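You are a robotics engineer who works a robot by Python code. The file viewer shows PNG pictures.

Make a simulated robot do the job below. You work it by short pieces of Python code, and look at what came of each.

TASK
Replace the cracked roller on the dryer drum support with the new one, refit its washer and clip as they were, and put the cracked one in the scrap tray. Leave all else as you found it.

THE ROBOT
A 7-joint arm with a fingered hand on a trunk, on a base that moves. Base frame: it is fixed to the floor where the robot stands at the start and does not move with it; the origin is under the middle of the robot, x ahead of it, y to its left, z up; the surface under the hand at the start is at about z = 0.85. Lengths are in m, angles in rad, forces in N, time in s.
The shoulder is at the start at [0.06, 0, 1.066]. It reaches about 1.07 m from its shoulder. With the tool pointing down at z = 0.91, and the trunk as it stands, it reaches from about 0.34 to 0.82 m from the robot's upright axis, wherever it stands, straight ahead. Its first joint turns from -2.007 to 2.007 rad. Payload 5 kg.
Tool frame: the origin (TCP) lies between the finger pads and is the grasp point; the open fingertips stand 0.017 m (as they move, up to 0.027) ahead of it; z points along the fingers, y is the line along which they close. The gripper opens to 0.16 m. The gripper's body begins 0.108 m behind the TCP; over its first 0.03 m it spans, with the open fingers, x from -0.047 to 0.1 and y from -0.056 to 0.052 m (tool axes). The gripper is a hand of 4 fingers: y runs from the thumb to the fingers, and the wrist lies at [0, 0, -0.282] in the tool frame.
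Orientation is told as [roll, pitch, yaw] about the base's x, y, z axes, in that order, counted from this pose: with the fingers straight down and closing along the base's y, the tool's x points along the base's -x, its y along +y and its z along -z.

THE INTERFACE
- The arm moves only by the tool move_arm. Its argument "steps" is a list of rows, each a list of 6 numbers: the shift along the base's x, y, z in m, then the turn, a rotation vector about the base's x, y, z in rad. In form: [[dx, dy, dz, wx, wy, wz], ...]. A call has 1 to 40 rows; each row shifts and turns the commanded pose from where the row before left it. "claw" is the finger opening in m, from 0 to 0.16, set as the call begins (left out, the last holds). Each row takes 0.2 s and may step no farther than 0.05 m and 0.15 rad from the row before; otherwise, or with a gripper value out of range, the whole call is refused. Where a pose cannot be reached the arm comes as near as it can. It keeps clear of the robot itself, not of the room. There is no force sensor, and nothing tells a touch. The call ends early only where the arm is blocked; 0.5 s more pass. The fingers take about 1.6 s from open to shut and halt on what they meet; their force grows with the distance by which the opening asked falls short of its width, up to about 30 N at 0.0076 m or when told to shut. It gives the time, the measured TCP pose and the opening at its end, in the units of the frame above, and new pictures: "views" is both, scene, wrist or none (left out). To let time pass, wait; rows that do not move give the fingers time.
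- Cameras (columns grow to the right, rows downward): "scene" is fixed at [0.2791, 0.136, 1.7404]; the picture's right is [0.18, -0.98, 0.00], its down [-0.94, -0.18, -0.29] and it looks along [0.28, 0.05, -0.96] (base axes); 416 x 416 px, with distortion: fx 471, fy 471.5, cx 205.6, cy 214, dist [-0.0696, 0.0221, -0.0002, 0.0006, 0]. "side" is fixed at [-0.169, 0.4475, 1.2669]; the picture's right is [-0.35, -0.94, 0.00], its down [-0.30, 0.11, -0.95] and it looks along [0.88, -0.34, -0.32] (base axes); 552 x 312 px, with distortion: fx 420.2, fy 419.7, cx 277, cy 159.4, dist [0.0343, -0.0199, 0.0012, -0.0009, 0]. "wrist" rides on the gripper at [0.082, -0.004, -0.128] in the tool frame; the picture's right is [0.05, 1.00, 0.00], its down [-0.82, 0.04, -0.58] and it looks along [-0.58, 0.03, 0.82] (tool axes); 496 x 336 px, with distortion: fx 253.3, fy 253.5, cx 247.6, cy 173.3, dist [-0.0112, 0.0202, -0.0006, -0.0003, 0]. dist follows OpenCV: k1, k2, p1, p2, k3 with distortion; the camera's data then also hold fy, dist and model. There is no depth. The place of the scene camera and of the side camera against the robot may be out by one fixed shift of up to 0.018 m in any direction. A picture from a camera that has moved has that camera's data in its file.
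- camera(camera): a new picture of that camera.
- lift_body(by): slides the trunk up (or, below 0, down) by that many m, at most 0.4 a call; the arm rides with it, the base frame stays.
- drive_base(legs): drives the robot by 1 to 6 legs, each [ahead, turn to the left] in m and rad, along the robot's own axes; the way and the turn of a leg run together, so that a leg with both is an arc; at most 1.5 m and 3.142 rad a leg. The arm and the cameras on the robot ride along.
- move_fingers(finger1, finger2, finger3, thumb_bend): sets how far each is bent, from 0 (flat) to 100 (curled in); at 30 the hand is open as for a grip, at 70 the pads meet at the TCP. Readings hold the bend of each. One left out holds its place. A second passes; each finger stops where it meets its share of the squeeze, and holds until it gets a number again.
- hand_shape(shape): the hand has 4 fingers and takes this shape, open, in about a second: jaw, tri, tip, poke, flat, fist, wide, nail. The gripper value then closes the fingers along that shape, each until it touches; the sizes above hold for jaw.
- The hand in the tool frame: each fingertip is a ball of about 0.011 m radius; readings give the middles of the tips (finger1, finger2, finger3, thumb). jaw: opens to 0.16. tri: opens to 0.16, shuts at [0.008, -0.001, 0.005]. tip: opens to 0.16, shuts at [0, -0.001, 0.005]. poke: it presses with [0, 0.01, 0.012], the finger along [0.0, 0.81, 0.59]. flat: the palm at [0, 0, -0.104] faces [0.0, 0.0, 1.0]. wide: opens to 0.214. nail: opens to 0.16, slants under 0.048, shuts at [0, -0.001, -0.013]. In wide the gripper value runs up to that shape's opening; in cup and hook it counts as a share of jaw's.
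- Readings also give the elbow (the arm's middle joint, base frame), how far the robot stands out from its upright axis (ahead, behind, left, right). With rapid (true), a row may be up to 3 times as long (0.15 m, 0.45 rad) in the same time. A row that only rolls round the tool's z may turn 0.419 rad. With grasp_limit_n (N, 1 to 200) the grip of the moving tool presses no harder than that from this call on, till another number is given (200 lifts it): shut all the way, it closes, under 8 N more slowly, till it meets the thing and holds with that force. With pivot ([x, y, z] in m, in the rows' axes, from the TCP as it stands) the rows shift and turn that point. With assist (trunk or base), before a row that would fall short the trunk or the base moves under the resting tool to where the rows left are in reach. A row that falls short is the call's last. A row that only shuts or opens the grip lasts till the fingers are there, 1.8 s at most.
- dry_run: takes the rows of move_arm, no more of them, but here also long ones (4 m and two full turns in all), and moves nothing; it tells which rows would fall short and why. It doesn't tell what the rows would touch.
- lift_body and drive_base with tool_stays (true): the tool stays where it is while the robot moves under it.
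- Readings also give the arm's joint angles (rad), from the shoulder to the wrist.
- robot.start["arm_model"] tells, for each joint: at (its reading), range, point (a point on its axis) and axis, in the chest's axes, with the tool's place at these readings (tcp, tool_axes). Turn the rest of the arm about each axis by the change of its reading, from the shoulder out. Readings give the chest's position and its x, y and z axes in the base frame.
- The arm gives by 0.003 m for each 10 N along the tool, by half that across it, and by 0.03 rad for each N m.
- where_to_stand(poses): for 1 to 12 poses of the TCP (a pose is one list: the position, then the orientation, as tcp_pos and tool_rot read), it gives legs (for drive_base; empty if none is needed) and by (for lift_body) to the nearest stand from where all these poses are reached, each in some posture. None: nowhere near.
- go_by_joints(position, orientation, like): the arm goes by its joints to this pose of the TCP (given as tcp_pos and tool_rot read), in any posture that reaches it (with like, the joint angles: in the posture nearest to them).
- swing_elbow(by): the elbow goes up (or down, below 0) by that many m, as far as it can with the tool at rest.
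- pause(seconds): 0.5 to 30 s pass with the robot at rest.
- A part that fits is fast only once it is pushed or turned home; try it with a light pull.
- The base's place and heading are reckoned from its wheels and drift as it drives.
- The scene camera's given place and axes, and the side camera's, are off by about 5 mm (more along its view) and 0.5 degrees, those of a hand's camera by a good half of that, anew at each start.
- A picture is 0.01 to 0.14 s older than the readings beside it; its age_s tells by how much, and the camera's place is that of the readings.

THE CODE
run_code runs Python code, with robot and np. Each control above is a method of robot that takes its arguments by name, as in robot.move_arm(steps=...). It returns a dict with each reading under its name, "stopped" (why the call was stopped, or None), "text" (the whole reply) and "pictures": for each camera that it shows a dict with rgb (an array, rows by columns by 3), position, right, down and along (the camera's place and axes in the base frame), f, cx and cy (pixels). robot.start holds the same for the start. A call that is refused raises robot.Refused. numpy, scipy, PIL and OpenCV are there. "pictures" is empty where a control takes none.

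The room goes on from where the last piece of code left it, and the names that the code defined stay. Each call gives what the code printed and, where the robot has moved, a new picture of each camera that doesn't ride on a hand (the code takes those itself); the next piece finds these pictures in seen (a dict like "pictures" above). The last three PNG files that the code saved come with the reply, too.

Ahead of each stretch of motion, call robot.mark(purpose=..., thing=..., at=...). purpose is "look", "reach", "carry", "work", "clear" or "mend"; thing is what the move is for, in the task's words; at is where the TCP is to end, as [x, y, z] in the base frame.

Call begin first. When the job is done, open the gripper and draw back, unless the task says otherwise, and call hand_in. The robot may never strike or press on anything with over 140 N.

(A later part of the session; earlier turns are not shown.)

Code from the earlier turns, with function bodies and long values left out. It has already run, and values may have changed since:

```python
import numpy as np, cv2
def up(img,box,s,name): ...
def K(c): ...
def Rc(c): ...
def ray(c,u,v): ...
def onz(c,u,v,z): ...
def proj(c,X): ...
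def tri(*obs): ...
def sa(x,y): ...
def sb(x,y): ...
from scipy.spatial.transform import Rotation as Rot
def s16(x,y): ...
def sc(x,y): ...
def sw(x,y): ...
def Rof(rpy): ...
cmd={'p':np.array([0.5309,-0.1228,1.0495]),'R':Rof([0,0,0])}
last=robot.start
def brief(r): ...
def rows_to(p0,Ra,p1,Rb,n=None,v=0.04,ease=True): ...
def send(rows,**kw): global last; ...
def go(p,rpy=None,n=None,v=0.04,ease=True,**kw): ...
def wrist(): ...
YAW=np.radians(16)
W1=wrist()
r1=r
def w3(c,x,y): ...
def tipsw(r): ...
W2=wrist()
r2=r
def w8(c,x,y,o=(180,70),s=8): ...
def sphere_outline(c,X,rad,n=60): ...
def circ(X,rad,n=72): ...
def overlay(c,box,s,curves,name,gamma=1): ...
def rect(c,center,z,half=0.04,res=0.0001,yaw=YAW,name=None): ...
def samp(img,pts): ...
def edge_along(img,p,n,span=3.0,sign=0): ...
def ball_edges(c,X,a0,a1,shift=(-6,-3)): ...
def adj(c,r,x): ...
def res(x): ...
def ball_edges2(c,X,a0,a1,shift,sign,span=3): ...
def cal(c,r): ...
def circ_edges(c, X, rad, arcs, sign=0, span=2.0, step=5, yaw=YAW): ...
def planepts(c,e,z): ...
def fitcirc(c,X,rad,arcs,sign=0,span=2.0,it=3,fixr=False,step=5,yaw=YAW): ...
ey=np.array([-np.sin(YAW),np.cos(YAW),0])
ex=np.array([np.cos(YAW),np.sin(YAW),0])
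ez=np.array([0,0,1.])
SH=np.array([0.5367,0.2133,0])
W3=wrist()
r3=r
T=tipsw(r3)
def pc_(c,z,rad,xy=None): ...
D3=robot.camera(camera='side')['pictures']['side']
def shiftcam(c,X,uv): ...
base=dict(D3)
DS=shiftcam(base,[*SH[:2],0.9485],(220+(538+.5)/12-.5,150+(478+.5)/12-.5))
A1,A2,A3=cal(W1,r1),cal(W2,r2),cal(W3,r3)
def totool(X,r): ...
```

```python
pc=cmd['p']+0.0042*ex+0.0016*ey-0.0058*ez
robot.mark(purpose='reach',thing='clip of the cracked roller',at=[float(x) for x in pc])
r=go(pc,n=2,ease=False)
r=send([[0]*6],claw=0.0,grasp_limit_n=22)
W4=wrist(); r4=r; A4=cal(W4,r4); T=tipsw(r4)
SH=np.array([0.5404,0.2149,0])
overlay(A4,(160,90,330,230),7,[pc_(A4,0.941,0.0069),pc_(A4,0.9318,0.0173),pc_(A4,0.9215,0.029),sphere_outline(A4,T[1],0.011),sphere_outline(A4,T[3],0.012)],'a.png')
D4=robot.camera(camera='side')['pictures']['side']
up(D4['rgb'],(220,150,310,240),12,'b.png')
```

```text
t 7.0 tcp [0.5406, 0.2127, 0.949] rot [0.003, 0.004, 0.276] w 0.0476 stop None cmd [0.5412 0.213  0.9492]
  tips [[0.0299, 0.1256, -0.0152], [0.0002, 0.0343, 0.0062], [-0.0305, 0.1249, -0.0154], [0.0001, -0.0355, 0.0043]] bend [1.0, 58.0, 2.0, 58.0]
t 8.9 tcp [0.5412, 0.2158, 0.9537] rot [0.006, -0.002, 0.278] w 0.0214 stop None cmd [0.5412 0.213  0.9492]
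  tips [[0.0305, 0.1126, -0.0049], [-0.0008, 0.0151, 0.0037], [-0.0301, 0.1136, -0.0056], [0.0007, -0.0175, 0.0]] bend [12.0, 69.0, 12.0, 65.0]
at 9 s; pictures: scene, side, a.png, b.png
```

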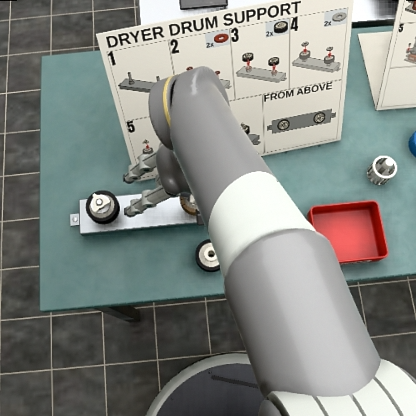

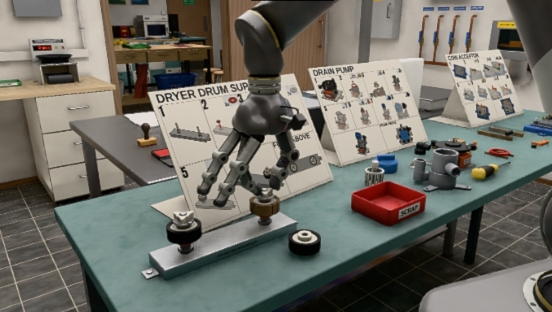

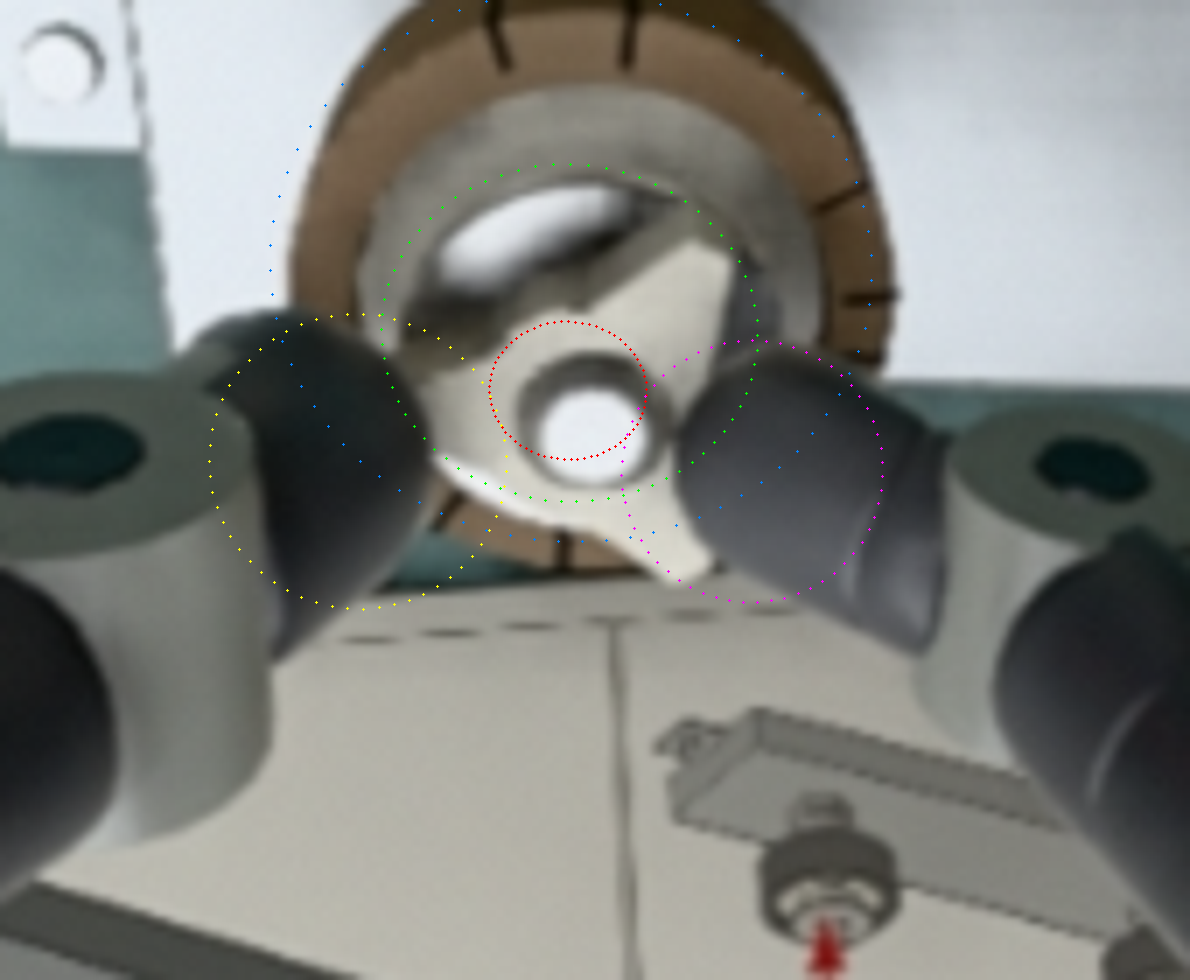

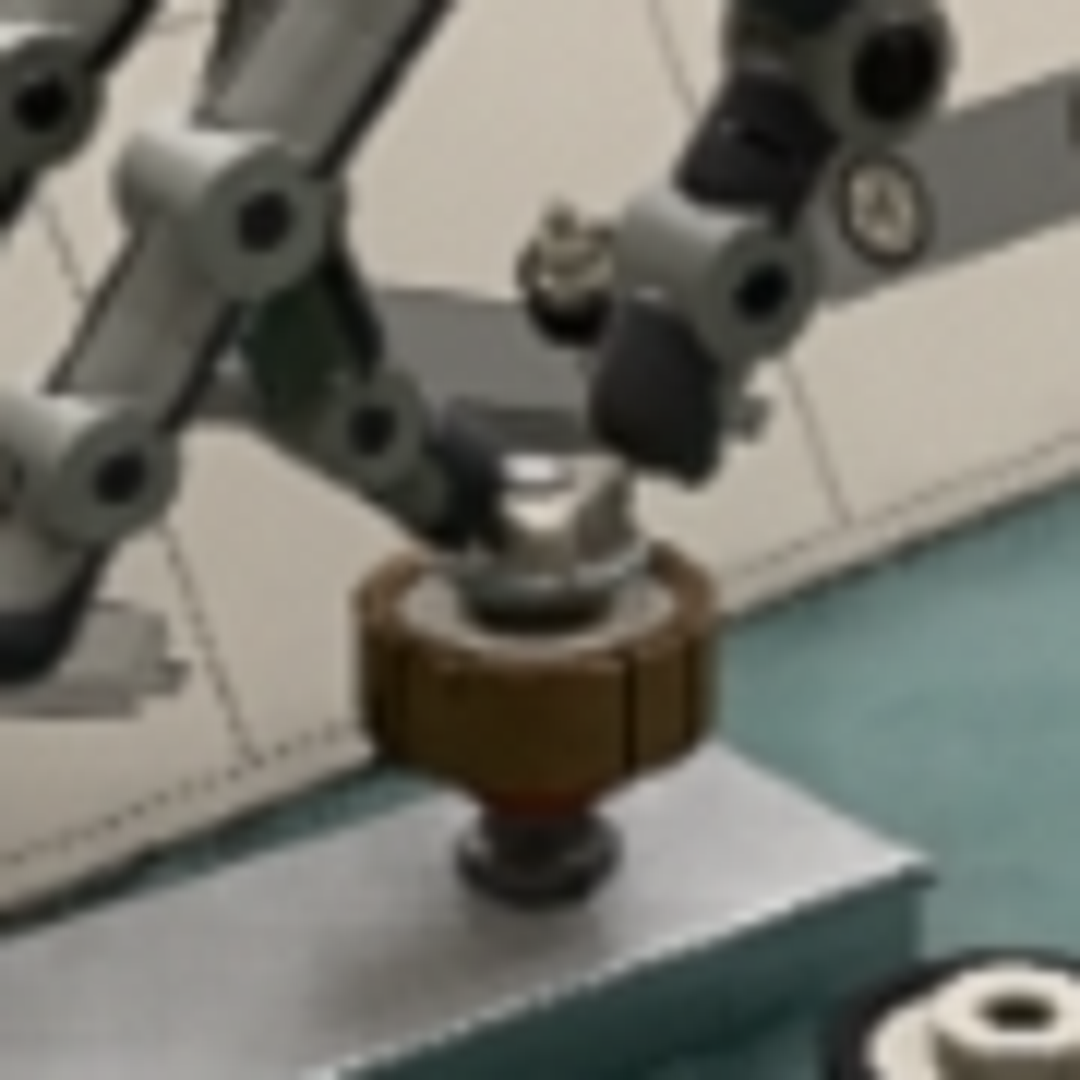

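```python
rr=robot.camera(camera='wrist'); print({k:v for k,v in rr.items() if k not in('pictures',)})
print(W3['position'],W4['position'],rr['pictures']['wrist']['position'])
def w7(c,x,y): return (c,160+(x+.5)/7-.5,90+(y+.5)/7-.5)
print('bolt',onz(*w7(A3,100,93),0.853),onz(*w7(A4,61,67),0.853),onz(*w3(A2,541,282),0.853))
print('cardline',onz(*w7(A3,640,632),0.857),onz(*w7(A4,613,622),0.857))
print('shaft',onz(*w7(A3,629,456),0.9435),onz(*w7(A4,593,435),0.9435))
print('crack',onz(*w7(A3,664,105),0.9215),onz(*w7(A4,627,67),0.9215))
up(W4['rgb'],(0,0,496,336),3,'a.png')
up(D4['rgb'],(180,60,340,240),6,'b.png');up(D3['rgb'],(180,60,340,240),6,'c.png')
```

```text
{'stopped': None, 'text': 'taken', 'taken': ''}
[0.4604 0.1828 1.085 ] [0.4638 0.1888 1.0834] [0.4638 0.1888 1.0834]
bolt [0.5617 0.1502 0.853 ] [0.5634 0.1521 0.853 ] [0.5608 0.1496 0.853 ]
cardline [0.6194 0.2449 0.857 ] [0.6219 0.2471 0.857 ]
shaft [0.5405 0.2153 0.9435] [0.5424 0.2179 0.9435]
crack [0.5166 0.2106 0.9215] [0.5176 0.2127 0.9215]
at 9 s; pictures: a.png, b.png, c.png
```

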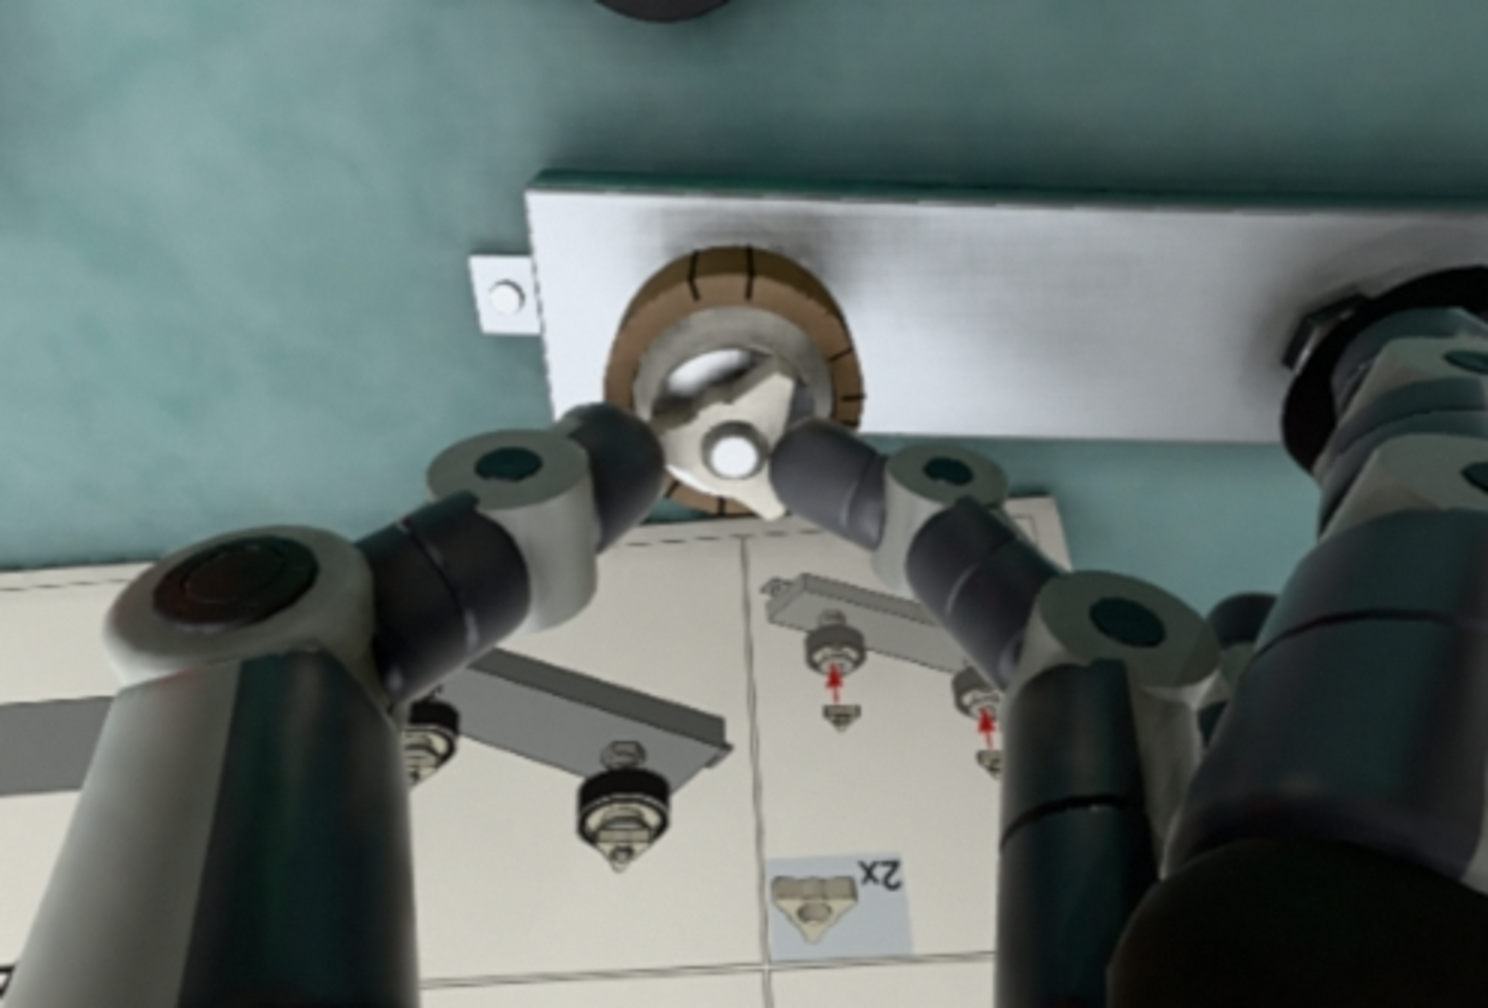

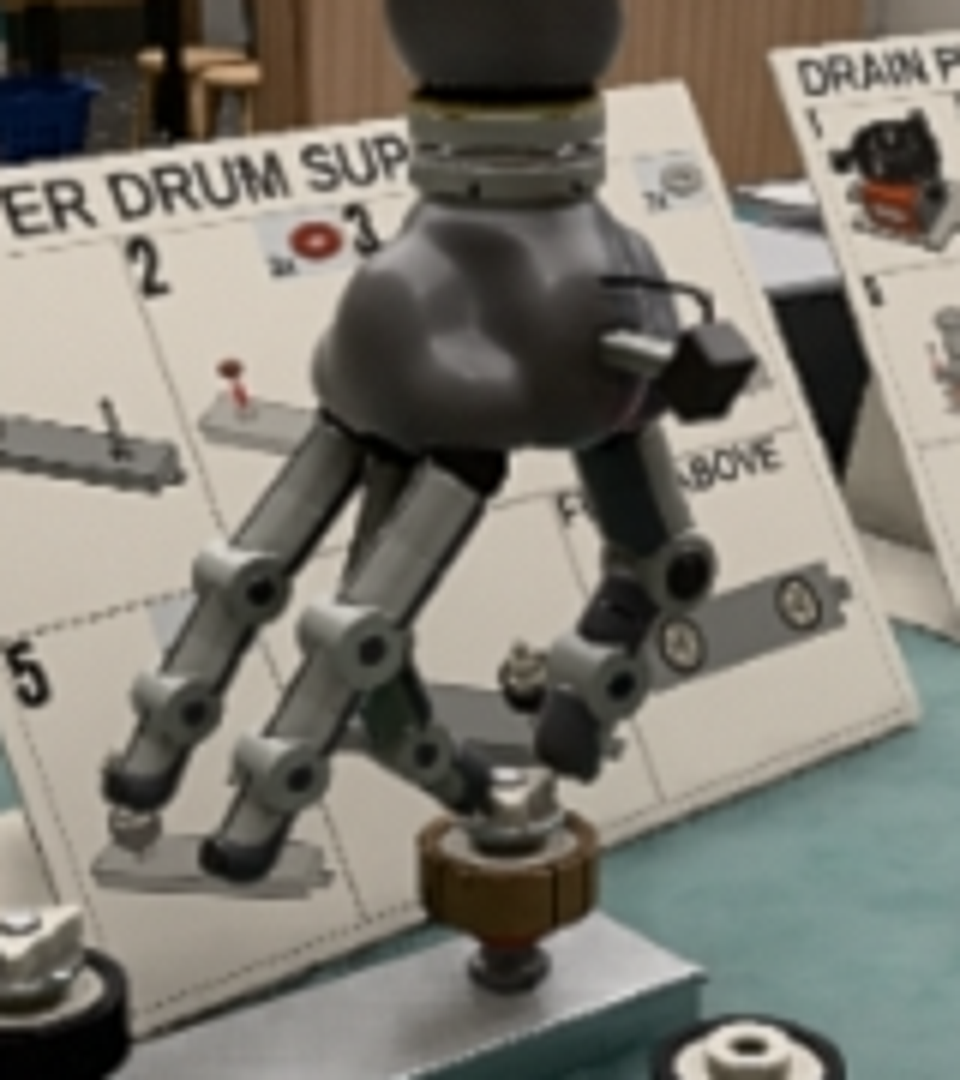

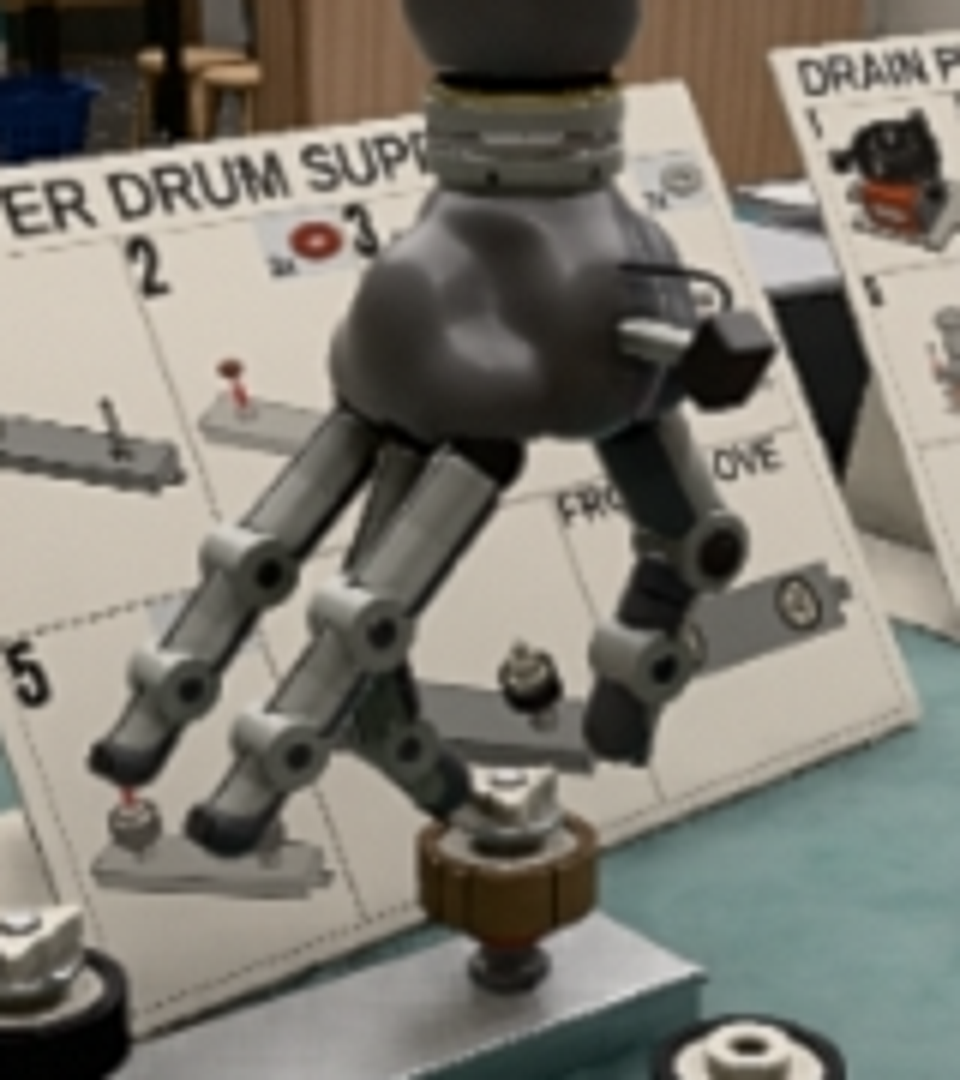

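```python
def goR(p,Rb,n=None,v=0.04,ease=True,pre=(),**kw): return send(list(pre)+rows_to(cmd['p'],cmd['R'],p,Rb,n,v,ease),**kw)
RV=Rof([0,0,YAW])
def tilt(deg): return Rot.from_rotvec(ex*np.radians(deg)).as_matrix()@RV
pc=cmd['p']+0.0013*ex-0.0005*ey; pc[2]=0.9447
robot.mark(purpose='mend',thing='clip of the cracked roller',at=[float(x) for x in pc])
r=goR(pc,tilt(5.3),n=3,pre=[[0]*6],claw=0.038)
W5=wrist(); r5=r; A5=cal(W5,r5); T=tipsw(r5)
overlay(A5,(160,90,330,230),7,[pc_(A5,0.941,0.0069),pc_(A5,0.9318,0.0173),pc_(A5,0.9215,0.029),sphere_outline(A5,T[1],0.0105),sphere_outline(A5,T[3],0.0105)],'a.png')
D5=robot.camera(camera='side')['pictures']['side']
up(D5['rgb'],(220,150,310,240),12,'b.png')
```

```text
t 10.8 tcp [0.5435, 0.2129, 0.9448] rot [0.089, 0.0, 0.279] w 0.0382 stop None cmd [0.5425 0.2129 0.9447]
  tips [[0.0301, 0.1238, -0.0136], [-0.0001, 0.0301, 0.0057], [-0.0302, 0.1237, -0.0141], [0.0002, -0.0317, 0.0048]] bend [2.0, 60.0, 2.0, 61.0]
at 11 s; pictures: scene, side, a.png, b.png
```

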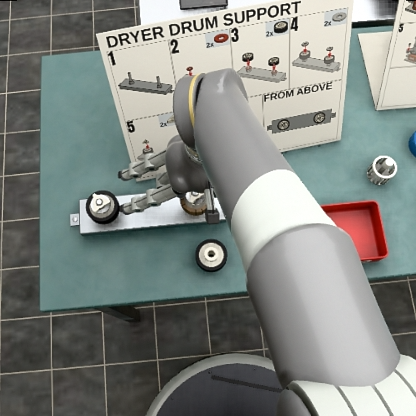

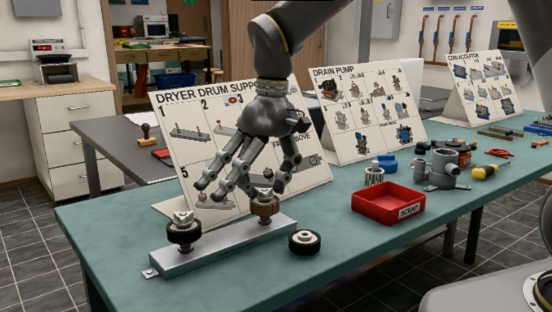

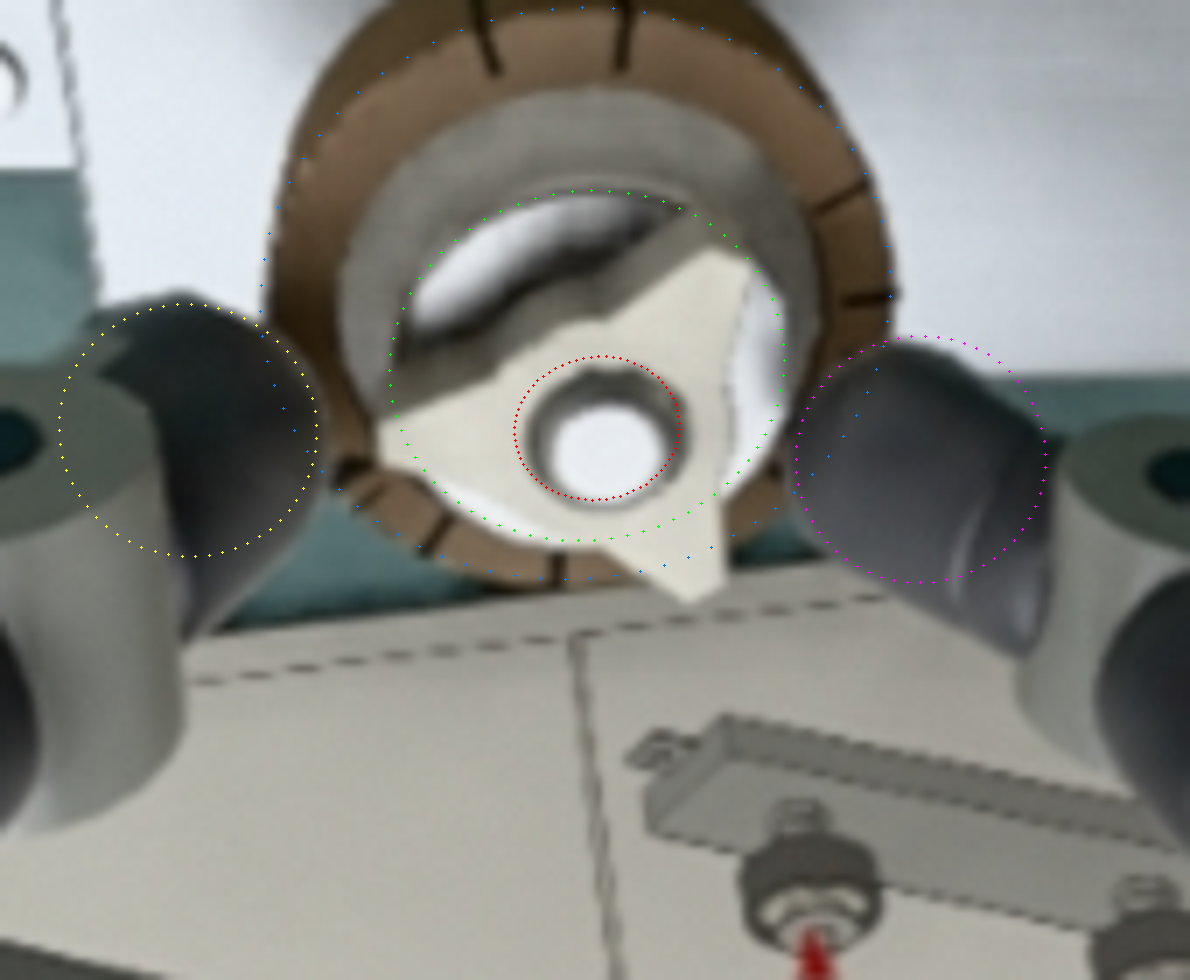

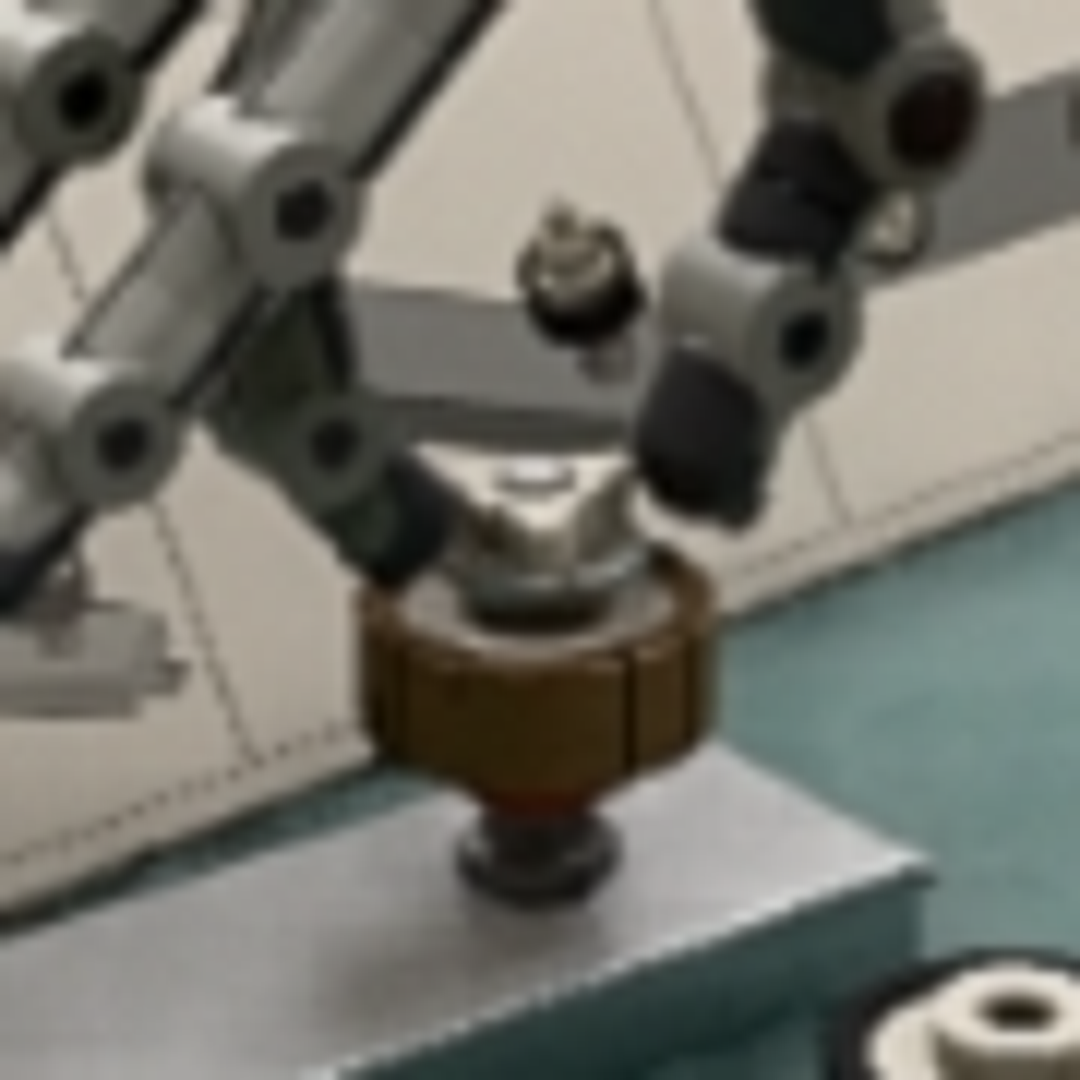

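```python
robot.mark(purpose='reach',thing='clip of the cracked roller',at=[float(x) for x in cmd['p']])
r=send([[0]*6],claw=0.0,grasp_limit_n=16)
def look(tag,curves=None,box=(160,90,330,230),sbox=(220,150,310,240)):
    W=wrist(); A=cal(W,last); D=robot.camera(camera='side')['pictures']['side']
    PICS[tag]=(W,A,D,last,dict(p=cmd['p'].copy(),R=cmd['R'].copy()))
    overlay(A,box,7,curves(A) if curves else [],'a.png'); up(D['rgb'],sbox,12 if sbox[2]-sbox[0]<=100 else 7,'b.png'); return A,D
PICS={}
A6,D6=look('clipgrip',lambda A:[pc_(A,0.941,0.0069),pc_(A,0.9215,0.029)])
```

```text
t 11.8 tcp [0.5436, 0.2126, 0.9448] rot [0.091, -0.002, 0.277] w 0.025 stop None cmd [0.5425 0.2129 0.9447]
  tips [[0.0303, 0.1184, -0.0092], [-0.0004, 0.0232, 0.006], [-0.03, 0.1163, -0.0084], [0.0005, -0.0246, 0.0031]] bend [6.0, 64.0, 7.0, 64.0]
at 12 s; pictures: scene, side, a.png, b.png
```

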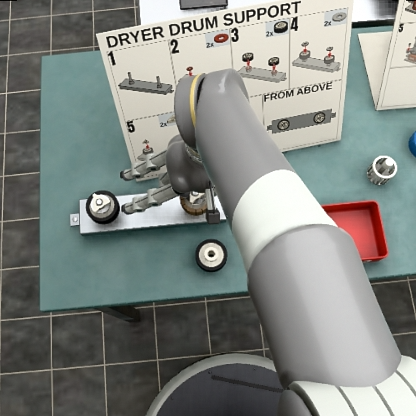

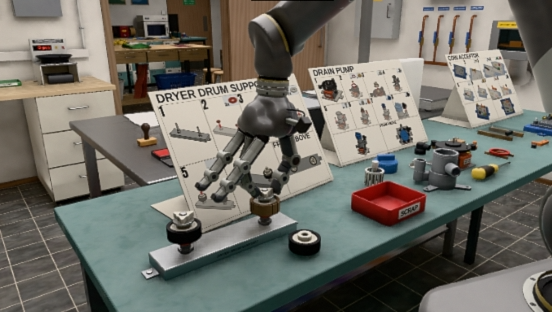

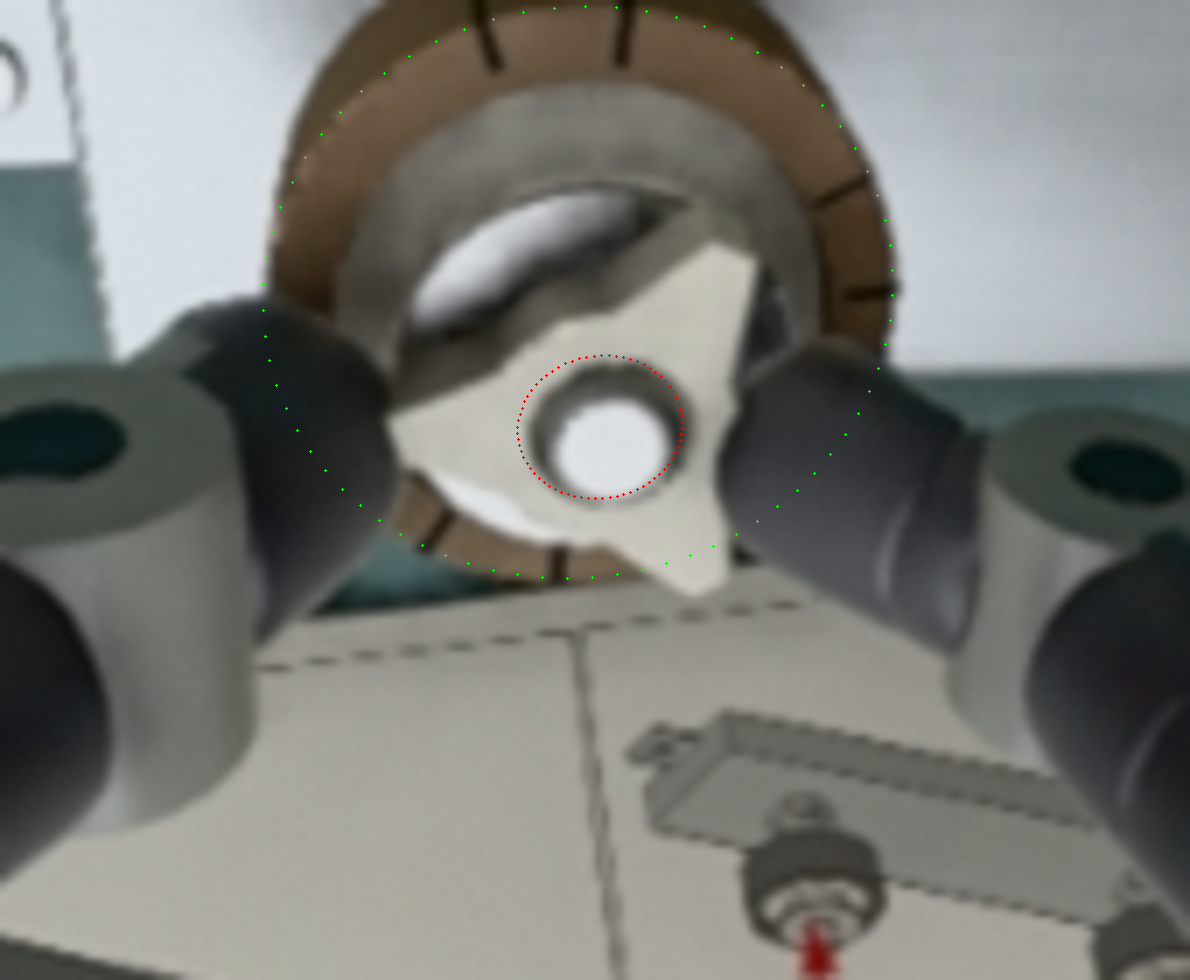

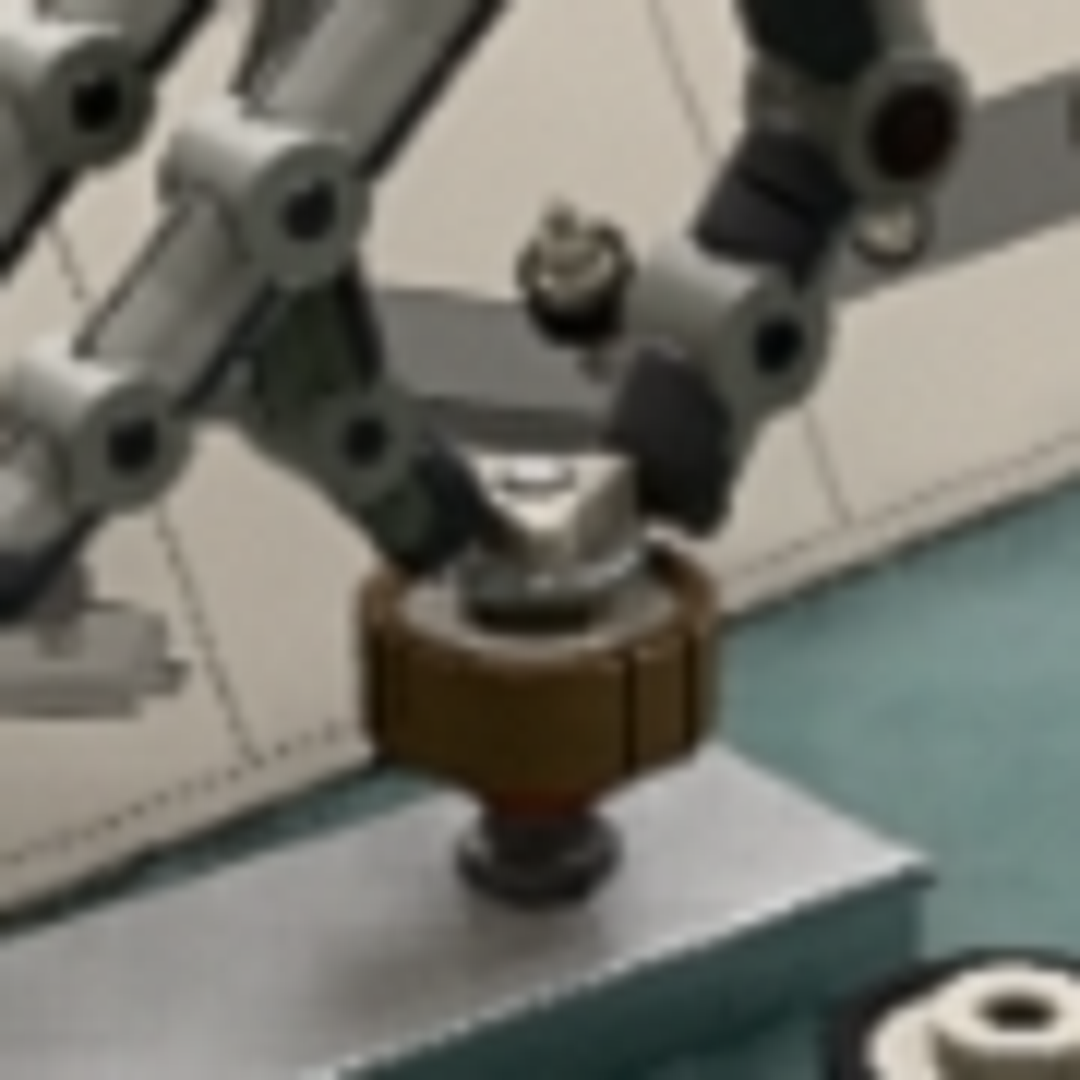

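```python
P_clip_on=cmd['p'].copy(); R_clip_on=cmd['R'].copy()
robot.mark(purpose='work',thing='clip of the cracked roller',at=[float(x) for x in cmd['p']+0.025*ez])
r=send([[0,0,d,0,0,0] for d in (0.0015,0.002,0.002,0.002,0.0025,0.003,0.004,0.004,0.004)])
A7,D7=look('clipup',lambda A:[pc_(A,0.9435,0.0046),pc_(A,0.9215,0.029)],box=(160,70,330,210))
```

```text
t 14.1 tcp [0.543, 0.2122, 0.9678] rot [0.091, -0.002, 0.277] w 0.0249 stop None cmd [0.5425 0.2129 0.9697]
  tips [[0.0306, 0.1084, -0.0016], [0.0006, 0.0222, 0.006], [-0.0297, 0.0993, 0.0032], [0.0003, -0.0235, 0.0039]] bend [15.0, 64.0, 22.0, 64.0]
at 14 s; pictures: scene, side, a.png, b.png
```

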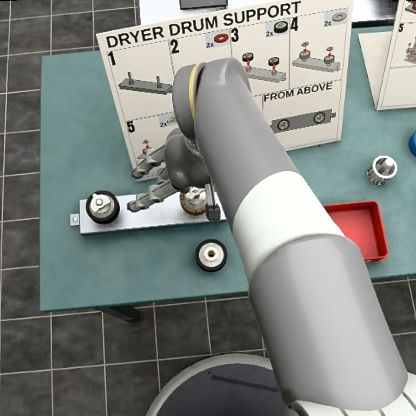

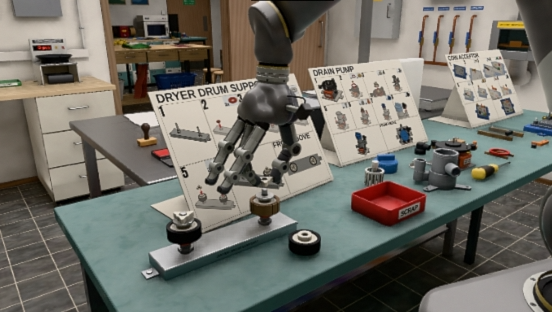

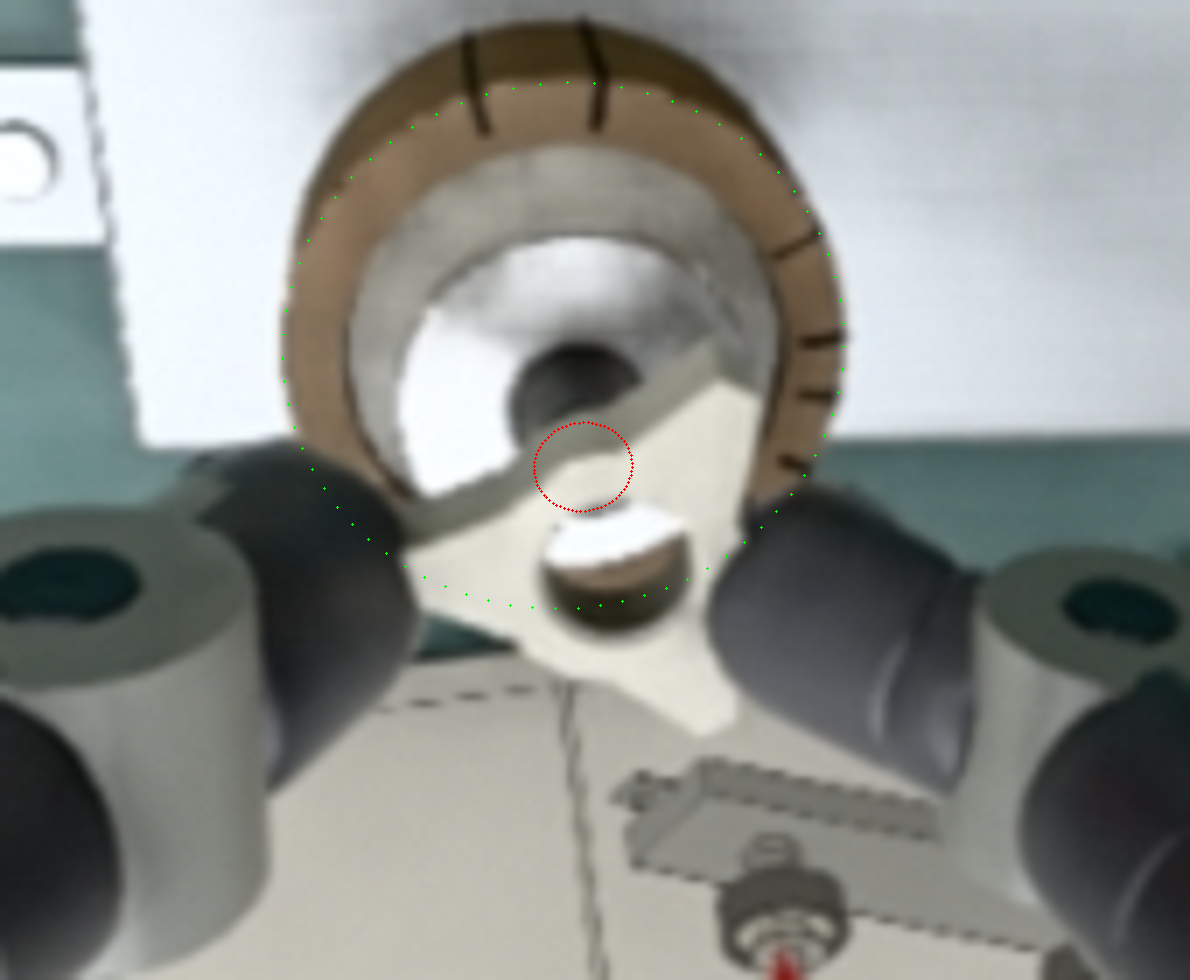

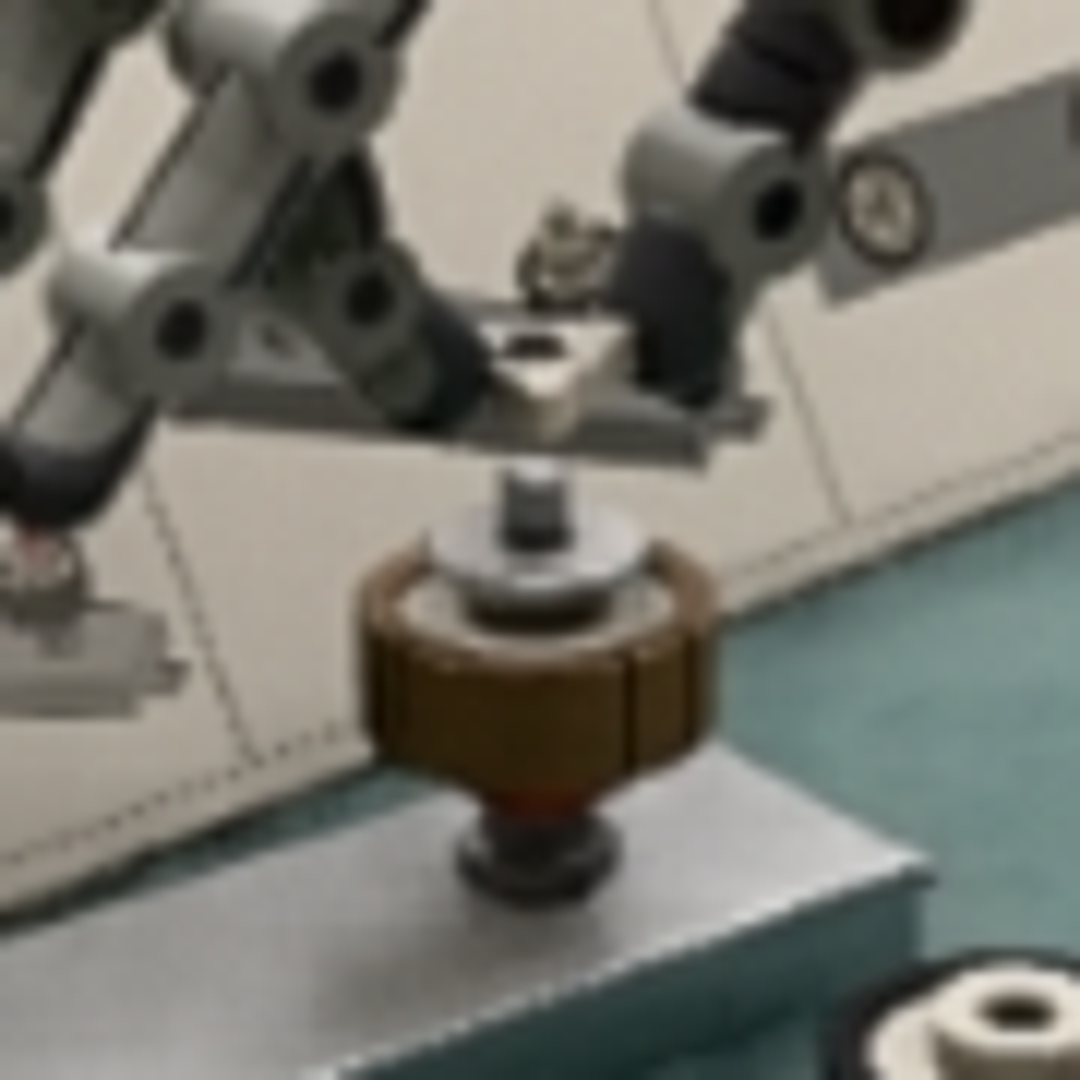

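```python
from scipy.spatial.transform import Slerp
from math import comb
def bez_rows(ctrl,Rb=None,n=None,v=0.035,rot_win=(0,1)):
    C=np.array([cmd['p']]+[np.array(c,float) for c in ctrl]); m=len(C)-1
    t=np.linspace(0,1,400); B=sum(comb(m,i)*((1-t)**(m-i)*t**i)[:,None]*C[i] for i in range(m+1))
    s=np.r_[0,np.cumsum(np.linalg.norm(np.diff(B,axis=0),axis=1))]
    if n is None: n=max(3,int(np.ceil(1.5*s[-1]/v)))
    u=np.linspace(0,1,n+1); e=3*u**2-2*u**3
    Pp=np.c_[[np.interp(e*s[-1],s,B[:,k]) for k in range(3)]].T
    w=np.zeros(3) if Rb is None else Rot.from_matrix(Rb@cmd['R'].T).as_rotvec()
    q=np.clip((e-rot_win[0])/(rot_win[1]-rot_win[0]),0,1)
    return [list(Pp[i+1]-Pp[i])+list(w*(q[i+1]-q[i])) for i in range(n)],Pp
def loc(X): d=np.atleast_2d(X)-SH; return np.c_[d@ex,d@ey,np.atleast_2d(X)[:,2]]
PK=SH-0.10*ex+0.08*ey; print(PK)
tgt=PK-0.0035*ey+0.870*ez
rows,Pp=bez_rows([cmd['p']-0.10*ex+0.012*ez,tgt+0.11*ez,tgt+0.06*ez,tgt],tilt(0.5),v=0.03)
print(loc(Pp))
robot.mark(purpose='carry',thing='clip',at=[float(x) for x in tgt])
r=send(rows)
A8,D8=look('clipdown',sbox=(200,200,300,300))
```

```text
[0.4222 0.2642 0.    ]
[[ 0.0015 -0.0025  0.9697]
 [-0.0035 -0.0024  0.9703]
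 [-0.0172 -0.0014  0.9719]
 [-0.0373  0.0029  0.9739]
 [-0.0605  0.0134  0.975 ]
 [-0.0814  0.0322  0.9715]
 [-0.0944  0.0545  0.958 ]
 [-0.099   0.0694  0.9344]
 [-0.0999  0.075   0.9095]
 [-0.1     0.0763  0.8889]
 [-0.1     0.0765  0.8751]
 [-0.1     0.0765  0.87  ]]
t 16.7 tcp [0.4225, 0.2601, 0.8698] rot [0.011, 0.002, 0.276] w 0.0249 stop None cmd [0.4232 0.2609 0.87  ]
  tips [[0.03, 0.1071, -0.0022], [0.0006, 0.0222, 0.006], [-0.0297, 0.0993, 0.0032], [0.0003, -0.0235, 0.0039]] bend [15.0, 64.0, 22.0, 64.0]
at 17 s; pictures: scene, side, a.png, b.png
```

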